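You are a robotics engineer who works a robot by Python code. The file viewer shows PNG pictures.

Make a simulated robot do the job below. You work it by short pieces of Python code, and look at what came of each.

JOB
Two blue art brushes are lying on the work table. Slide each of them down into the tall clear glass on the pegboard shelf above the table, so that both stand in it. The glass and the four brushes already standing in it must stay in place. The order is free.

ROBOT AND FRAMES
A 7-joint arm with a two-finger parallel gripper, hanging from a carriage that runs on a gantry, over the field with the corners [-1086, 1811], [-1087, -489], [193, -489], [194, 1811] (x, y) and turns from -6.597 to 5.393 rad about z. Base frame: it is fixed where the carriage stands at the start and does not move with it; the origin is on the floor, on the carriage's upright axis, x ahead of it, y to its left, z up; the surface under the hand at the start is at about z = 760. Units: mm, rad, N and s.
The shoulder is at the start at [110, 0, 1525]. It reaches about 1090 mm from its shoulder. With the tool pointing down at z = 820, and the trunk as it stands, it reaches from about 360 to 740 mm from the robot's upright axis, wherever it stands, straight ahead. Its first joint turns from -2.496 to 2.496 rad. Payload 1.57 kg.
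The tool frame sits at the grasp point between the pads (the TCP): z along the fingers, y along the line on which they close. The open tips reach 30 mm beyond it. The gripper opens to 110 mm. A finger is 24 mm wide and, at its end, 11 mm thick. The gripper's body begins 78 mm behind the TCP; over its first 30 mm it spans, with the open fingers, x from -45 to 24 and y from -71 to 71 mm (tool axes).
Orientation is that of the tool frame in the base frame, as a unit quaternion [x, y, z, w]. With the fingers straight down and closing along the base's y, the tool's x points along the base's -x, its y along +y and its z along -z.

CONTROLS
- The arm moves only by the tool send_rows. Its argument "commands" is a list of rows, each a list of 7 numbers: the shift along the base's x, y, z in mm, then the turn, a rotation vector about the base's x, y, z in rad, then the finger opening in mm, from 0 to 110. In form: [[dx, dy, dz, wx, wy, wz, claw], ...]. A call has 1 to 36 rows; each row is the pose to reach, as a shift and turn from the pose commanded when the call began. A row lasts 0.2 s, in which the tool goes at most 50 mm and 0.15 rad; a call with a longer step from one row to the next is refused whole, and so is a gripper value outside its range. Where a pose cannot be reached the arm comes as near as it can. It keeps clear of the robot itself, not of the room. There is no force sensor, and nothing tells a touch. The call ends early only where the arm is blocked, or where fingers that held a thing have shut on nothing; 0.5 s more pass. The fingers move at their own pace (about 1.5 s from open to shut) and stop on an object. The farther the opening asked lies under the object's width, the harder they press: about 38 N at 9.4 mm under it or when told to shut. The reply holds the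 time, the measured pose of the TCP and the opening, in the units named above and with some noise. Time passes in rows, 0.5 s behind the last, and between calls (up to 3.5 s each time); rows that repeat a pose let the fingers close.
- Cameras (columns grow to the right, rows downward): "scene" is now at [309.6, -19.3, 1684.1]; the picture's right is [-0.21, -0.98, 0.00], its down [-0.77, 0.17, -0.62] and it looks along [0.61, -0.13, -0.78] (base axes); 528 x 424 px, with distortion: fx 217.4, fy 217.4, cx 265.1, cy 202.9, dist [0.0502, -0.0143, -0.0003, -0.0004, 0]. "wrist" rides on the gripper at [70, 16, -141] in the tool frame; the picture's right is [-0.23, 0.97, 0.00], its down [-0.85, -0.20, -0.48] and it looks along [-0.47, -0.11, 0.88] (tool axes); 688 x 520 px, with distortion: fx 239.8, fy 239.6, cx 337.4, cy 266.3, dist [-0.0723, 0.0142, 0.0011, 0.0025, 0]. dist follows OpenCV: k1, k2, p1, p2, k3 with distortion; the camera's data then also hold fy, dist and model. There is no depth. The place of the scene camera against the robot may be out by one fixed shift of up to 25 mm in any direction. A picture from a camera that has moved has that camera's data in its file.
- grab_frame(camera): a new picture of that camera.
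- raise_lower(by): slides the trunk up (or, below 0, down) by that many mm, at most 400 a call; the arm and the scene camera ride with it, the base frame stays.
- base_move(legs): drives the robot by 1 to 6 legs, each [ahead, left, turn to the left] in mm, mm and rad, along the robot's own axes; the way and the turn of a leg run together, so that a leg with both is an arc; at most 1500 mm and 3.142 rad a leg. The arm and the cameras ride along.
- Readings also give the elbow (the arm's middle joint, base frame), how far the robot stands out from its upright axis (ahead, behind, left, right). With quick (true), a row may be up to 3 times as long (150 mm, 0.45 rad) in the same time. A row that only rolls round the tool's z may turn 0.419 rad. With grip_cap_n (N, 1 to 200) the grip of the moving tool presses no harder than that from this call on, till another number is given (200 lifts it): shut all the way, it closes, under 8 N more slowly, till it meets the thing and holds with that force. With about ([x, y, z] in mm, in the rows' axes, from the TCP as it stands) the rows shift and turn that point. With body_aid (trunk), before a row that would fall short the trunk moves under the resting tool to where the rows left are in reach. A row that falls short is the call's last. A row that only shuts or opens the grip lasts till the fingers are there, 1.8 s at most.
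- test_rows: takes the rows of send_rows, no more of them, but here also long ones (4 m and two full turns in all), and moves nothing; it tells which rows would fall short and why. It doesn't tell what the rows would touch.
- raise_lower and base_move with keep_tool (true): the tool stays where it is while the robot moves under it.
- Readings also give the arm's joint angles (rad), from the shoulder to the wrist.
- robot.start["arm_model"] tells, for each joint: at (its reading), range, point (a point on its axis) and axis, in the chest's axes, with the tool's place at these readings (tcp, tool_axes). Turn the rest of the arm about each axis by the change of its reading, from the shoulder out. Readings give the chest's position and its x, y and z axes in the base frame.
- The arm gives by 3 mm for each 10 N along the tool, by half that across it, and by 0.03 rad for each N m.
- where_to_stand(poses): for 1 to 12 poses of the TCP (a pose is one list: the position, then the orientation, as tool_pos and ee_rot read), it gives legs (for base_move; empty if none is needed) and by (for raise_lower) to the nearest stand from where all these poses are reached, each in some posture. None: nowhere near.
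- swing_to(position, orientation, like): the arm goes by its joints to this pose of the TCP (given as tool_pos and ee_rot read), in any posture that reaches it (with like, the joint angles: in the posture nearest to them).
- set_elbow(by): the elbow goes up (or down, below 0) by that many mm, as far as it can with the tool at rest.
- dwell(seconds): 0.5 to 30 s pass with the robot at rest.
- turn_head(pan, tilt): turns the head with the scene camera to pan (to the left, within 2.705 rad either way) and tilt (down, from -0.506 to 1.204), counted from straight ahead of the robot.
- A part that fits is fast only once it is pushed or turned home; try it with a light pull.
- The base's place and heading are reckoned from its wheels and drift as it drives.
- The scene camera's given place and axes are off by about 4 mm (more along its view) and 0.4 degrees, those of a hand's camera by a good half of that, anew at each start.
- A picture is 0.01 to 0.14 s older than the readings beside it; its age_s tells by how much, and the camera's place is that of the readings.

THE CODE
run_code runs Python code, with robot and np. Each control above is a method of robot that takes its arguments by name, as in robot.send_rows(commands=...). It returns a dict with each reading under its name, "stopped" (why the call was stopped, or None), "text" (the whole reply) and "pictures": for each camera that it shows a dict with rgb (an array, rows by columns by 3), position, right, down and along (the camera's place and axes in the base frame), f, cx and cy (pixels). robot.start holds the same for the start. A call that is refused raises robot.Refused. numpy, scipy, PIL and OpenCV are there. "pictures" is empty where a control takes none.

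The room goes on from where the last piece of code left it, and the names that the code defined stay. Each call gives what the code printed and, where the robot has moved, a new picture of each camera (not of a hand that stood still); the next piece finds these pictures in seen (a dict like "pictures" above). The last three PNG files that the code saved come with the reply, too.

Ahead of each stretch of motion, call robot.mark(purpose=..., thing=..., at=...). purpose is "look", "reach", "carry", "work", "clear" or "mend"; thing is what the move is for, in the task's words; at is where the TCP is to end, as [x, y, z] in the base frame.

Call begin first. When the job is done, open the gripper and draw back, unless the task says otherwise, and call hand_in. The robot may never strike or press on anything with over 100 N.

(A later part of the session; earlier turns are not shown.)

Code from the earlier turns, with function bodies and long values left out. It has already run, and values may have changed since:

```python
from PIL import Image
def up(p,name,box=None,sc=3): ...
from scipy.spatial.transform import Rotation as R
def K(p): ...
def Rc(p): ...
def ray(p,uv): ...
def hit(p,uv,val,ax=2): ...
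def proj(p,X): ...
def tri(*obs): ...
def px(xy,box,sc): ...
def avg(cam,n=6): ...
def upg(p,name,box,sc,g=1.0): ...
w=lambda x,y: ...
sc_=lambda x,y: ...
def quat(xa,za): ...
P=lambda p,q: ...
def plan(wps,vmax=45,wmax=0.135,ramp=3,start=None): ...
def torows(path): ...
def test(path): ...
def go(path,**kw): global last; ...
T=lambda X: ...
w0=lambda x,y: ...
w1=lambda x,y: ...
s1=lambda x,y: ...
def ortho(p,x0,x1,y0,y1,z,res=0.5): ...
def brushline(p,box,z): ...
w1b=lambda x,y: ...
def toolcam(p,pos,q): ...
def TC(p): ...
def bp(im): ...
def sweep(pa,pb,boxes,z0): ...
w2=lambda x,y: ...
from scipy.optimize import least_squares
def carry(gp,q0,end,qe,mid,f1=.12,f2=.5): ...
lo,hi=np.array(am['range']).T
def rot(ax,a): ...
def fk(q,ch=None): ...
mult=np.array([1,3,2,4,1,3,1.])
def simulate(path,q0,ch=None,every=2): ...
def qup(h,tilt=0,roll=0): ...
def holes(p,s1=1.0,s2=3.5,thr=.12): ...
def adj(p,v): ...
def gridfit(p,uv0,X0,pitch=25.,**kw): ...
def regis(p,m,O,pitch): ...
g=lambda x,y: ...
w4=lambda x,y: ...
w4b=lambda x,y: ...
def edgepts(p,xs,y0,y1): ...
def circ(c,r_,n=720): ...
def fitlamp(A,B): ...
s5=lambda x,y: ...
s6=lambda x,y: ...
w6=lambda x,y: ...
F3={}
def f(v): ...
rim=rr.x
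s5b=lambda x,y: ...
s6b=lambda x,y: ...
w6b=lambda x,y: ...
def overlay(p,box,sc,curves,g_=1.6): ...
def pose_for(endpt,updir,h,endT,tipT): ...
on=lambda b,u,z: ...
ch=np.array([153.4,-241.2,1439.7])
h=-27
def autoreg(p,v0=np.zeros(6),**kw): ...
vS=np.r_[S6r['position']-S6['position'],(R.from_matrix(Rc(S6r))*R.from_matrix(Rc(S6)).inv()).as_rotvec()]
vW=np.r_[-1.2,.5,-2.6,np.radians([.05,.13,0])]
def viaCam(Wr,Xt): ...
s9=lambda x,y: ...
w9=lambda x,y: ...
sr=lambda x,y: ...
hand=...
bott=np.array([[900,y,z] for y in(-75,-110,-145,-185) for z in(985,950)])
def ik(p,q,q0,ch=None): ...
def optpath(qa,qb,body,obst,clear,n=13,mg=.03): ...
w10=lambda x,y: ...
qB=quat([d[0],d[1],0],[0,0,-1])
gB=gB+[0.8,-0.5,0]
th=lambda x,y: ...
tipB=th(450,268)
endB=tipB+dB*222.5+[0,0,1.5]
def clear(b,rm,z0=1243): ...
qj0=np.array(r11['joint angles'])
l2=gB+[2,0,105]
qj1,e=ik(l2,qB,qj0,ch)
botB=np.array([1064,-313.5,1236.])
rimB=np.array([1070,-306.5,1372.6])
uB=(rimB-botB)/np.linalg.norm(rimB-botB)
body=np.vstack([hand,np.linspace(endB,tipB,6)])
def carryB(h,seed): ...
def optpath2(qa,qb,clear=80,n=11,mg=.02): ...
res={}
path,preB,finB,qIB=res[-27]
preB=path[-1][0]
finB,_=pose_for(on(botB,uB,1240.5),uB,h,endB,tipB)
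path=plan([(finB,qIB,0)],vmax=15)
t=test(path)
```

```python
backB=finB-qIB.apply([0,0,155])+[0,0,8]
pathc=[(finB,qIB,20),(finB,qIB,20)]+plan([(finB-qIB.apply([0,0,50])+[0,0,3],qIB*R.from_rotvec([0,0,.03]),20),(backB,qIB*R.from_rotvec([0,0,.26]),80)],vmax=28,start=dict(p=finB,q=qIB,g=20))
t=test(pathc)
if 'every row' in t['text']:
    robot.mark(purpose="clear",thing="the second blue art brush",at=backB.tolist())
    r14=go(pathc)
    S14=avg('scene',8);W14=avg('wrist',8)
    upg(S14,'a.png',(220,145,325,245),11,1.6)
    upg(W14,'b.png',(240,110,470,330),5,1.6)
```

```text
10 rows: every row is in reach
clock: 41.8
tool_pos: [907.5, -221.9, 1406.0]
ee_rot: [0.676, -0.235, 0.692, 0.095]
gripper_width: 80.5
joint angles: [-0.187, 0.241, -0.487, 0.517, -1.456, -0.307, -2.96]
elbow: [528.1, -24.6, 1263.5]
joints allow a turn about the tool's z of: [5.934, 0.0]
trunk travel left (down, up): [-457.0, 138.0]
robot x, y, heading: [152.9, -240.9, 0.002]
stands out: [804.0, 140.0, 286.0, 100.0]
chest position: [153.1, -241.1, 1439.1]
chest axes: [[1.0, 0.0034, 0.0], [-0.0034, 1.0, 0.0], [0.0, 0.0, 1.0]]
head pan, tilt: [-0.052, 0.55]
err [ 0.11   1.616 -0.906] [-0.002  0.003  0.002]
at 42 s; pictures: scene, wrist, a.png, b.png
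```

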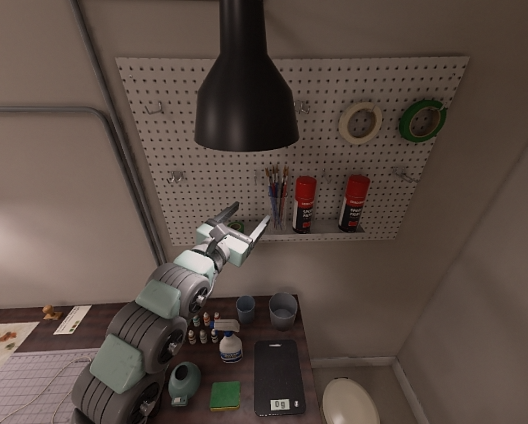

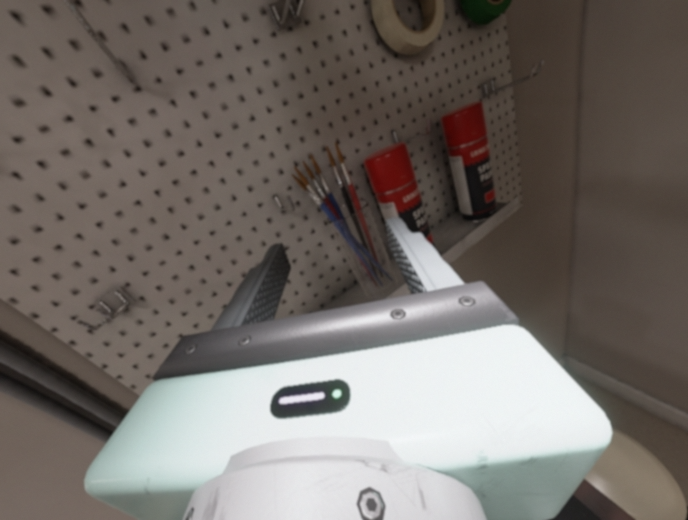

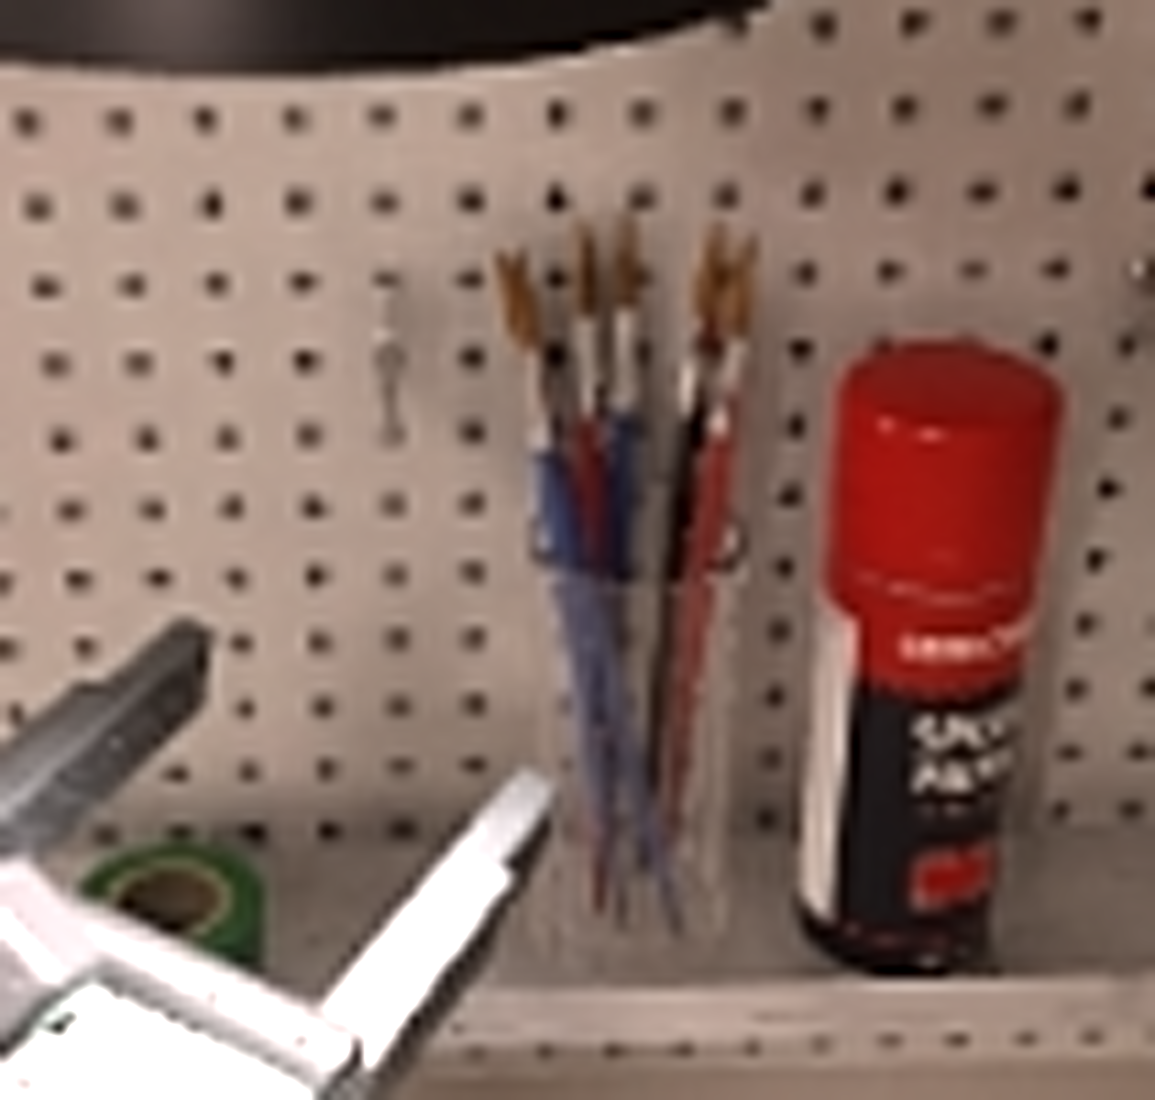

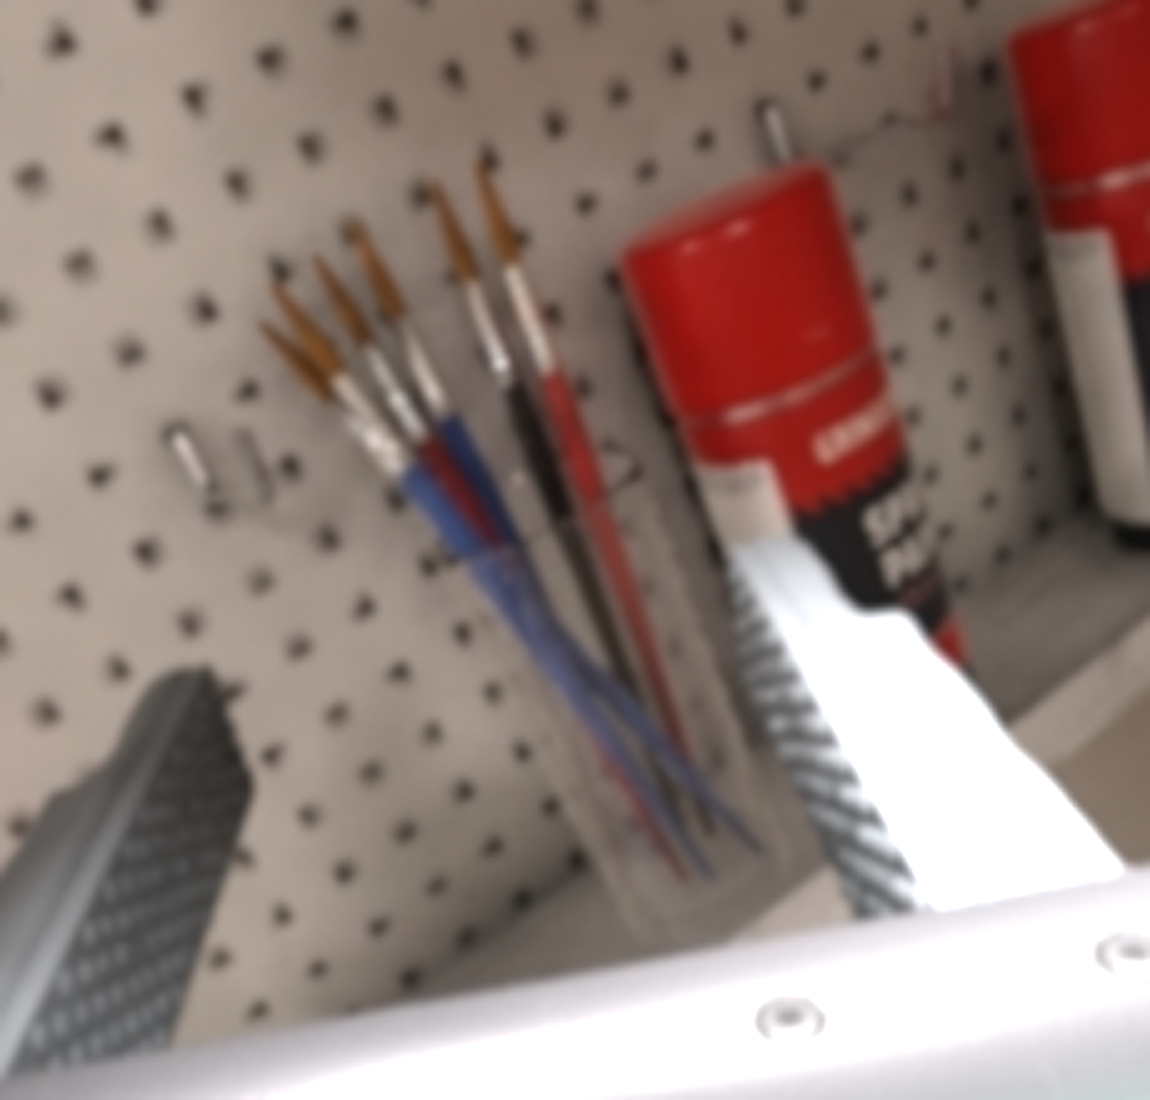

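```python
W14r=autoreg(W14,vW,s1=1.4,s2=5,thr=.06);S14r=autoreg(S14,vS,s1=.8,s2=2.5,thr=.06)
sa=lambda x,y:(S14r,px((x,y),(220,145),11));wa=lambda x,y:(W14r,px((x,y),(240,110),5))
for n,a,b in [('endA',sa(680,937),wa(767,857)),('endB',sa(625,932),wa(714,884)),('tip1',sa(585,218),wa(316,255)),('tip2',sa(628,213),wa(354,224)),('tip3',sa(718,222),wa(433,181)),('tip4',sa(750,236),wa(479,162))]:
    X,e=tri(a,b);print(n,X,e,'from axis',np.linalg.norm(X[:2]-rim[:2]).round(1),'moved',np.linalg.norm(X-F3[n]).round(1) if n in F3 else '')
cs=[circ(rim[:3],rim[3],30),circ([rim[0],rim[1],1229],rim[3],30)]
Image.fromarray(overlay(W14r,(280,135,420,305),7,cs,1.8)).save('a.png')
```

```text
autoreg n 333 rms 0.3 [ 0.155  1.17  -3.817] [0.088 0.064 0.015]
autoreg n 458 rms 0.16 [-22.268  -4.012  -2.948] [0.081 0.095 0.311]
endA [1063.552 -332.124 1234.051] [0.7, 0.7] from axis 25.3 moved 2.3
endB [1073.763 -315.467 1229.328] [0.1, 0.1] from axis 9.8 moved 
tip1 [1121.031 -301.91  1456.467] [0.1, 0.1] from axis 40.2 moved 2.2
tip2 [1116.325 -314.247 1459.384] [0.2, 0.2] from axis 32.9 moved 1.7
tip3 [1108.906 -338.976 1459.575] [0.4, 0.4] from axis 33.9 moved 0.7
tip4 [1096.135 -347.221 1459.542] [0.6, 0.6] from axis 33.2 moved 2.1
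at 42 s; pictures: a.png
```

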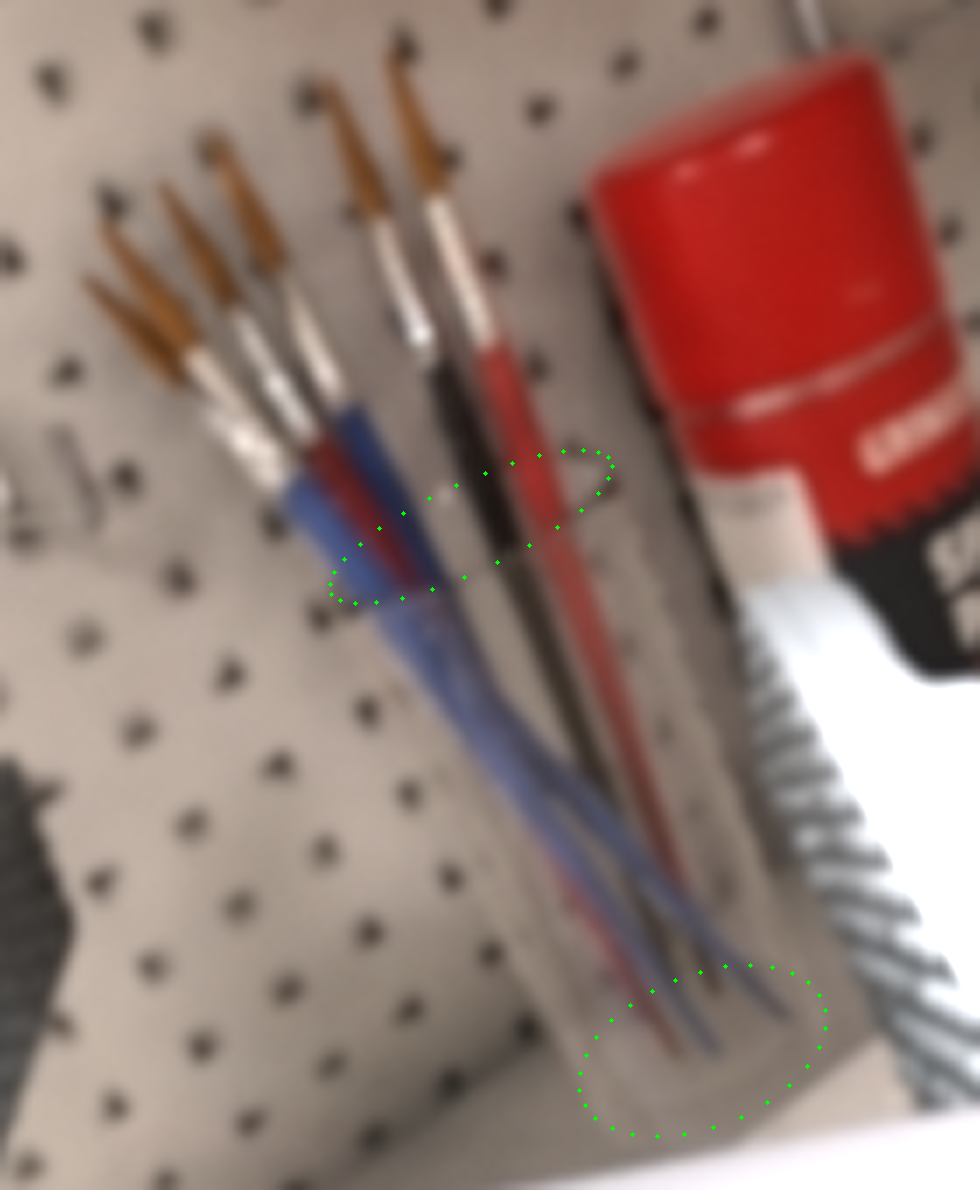

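Request:
hand_in()

```text
Handed in.
```

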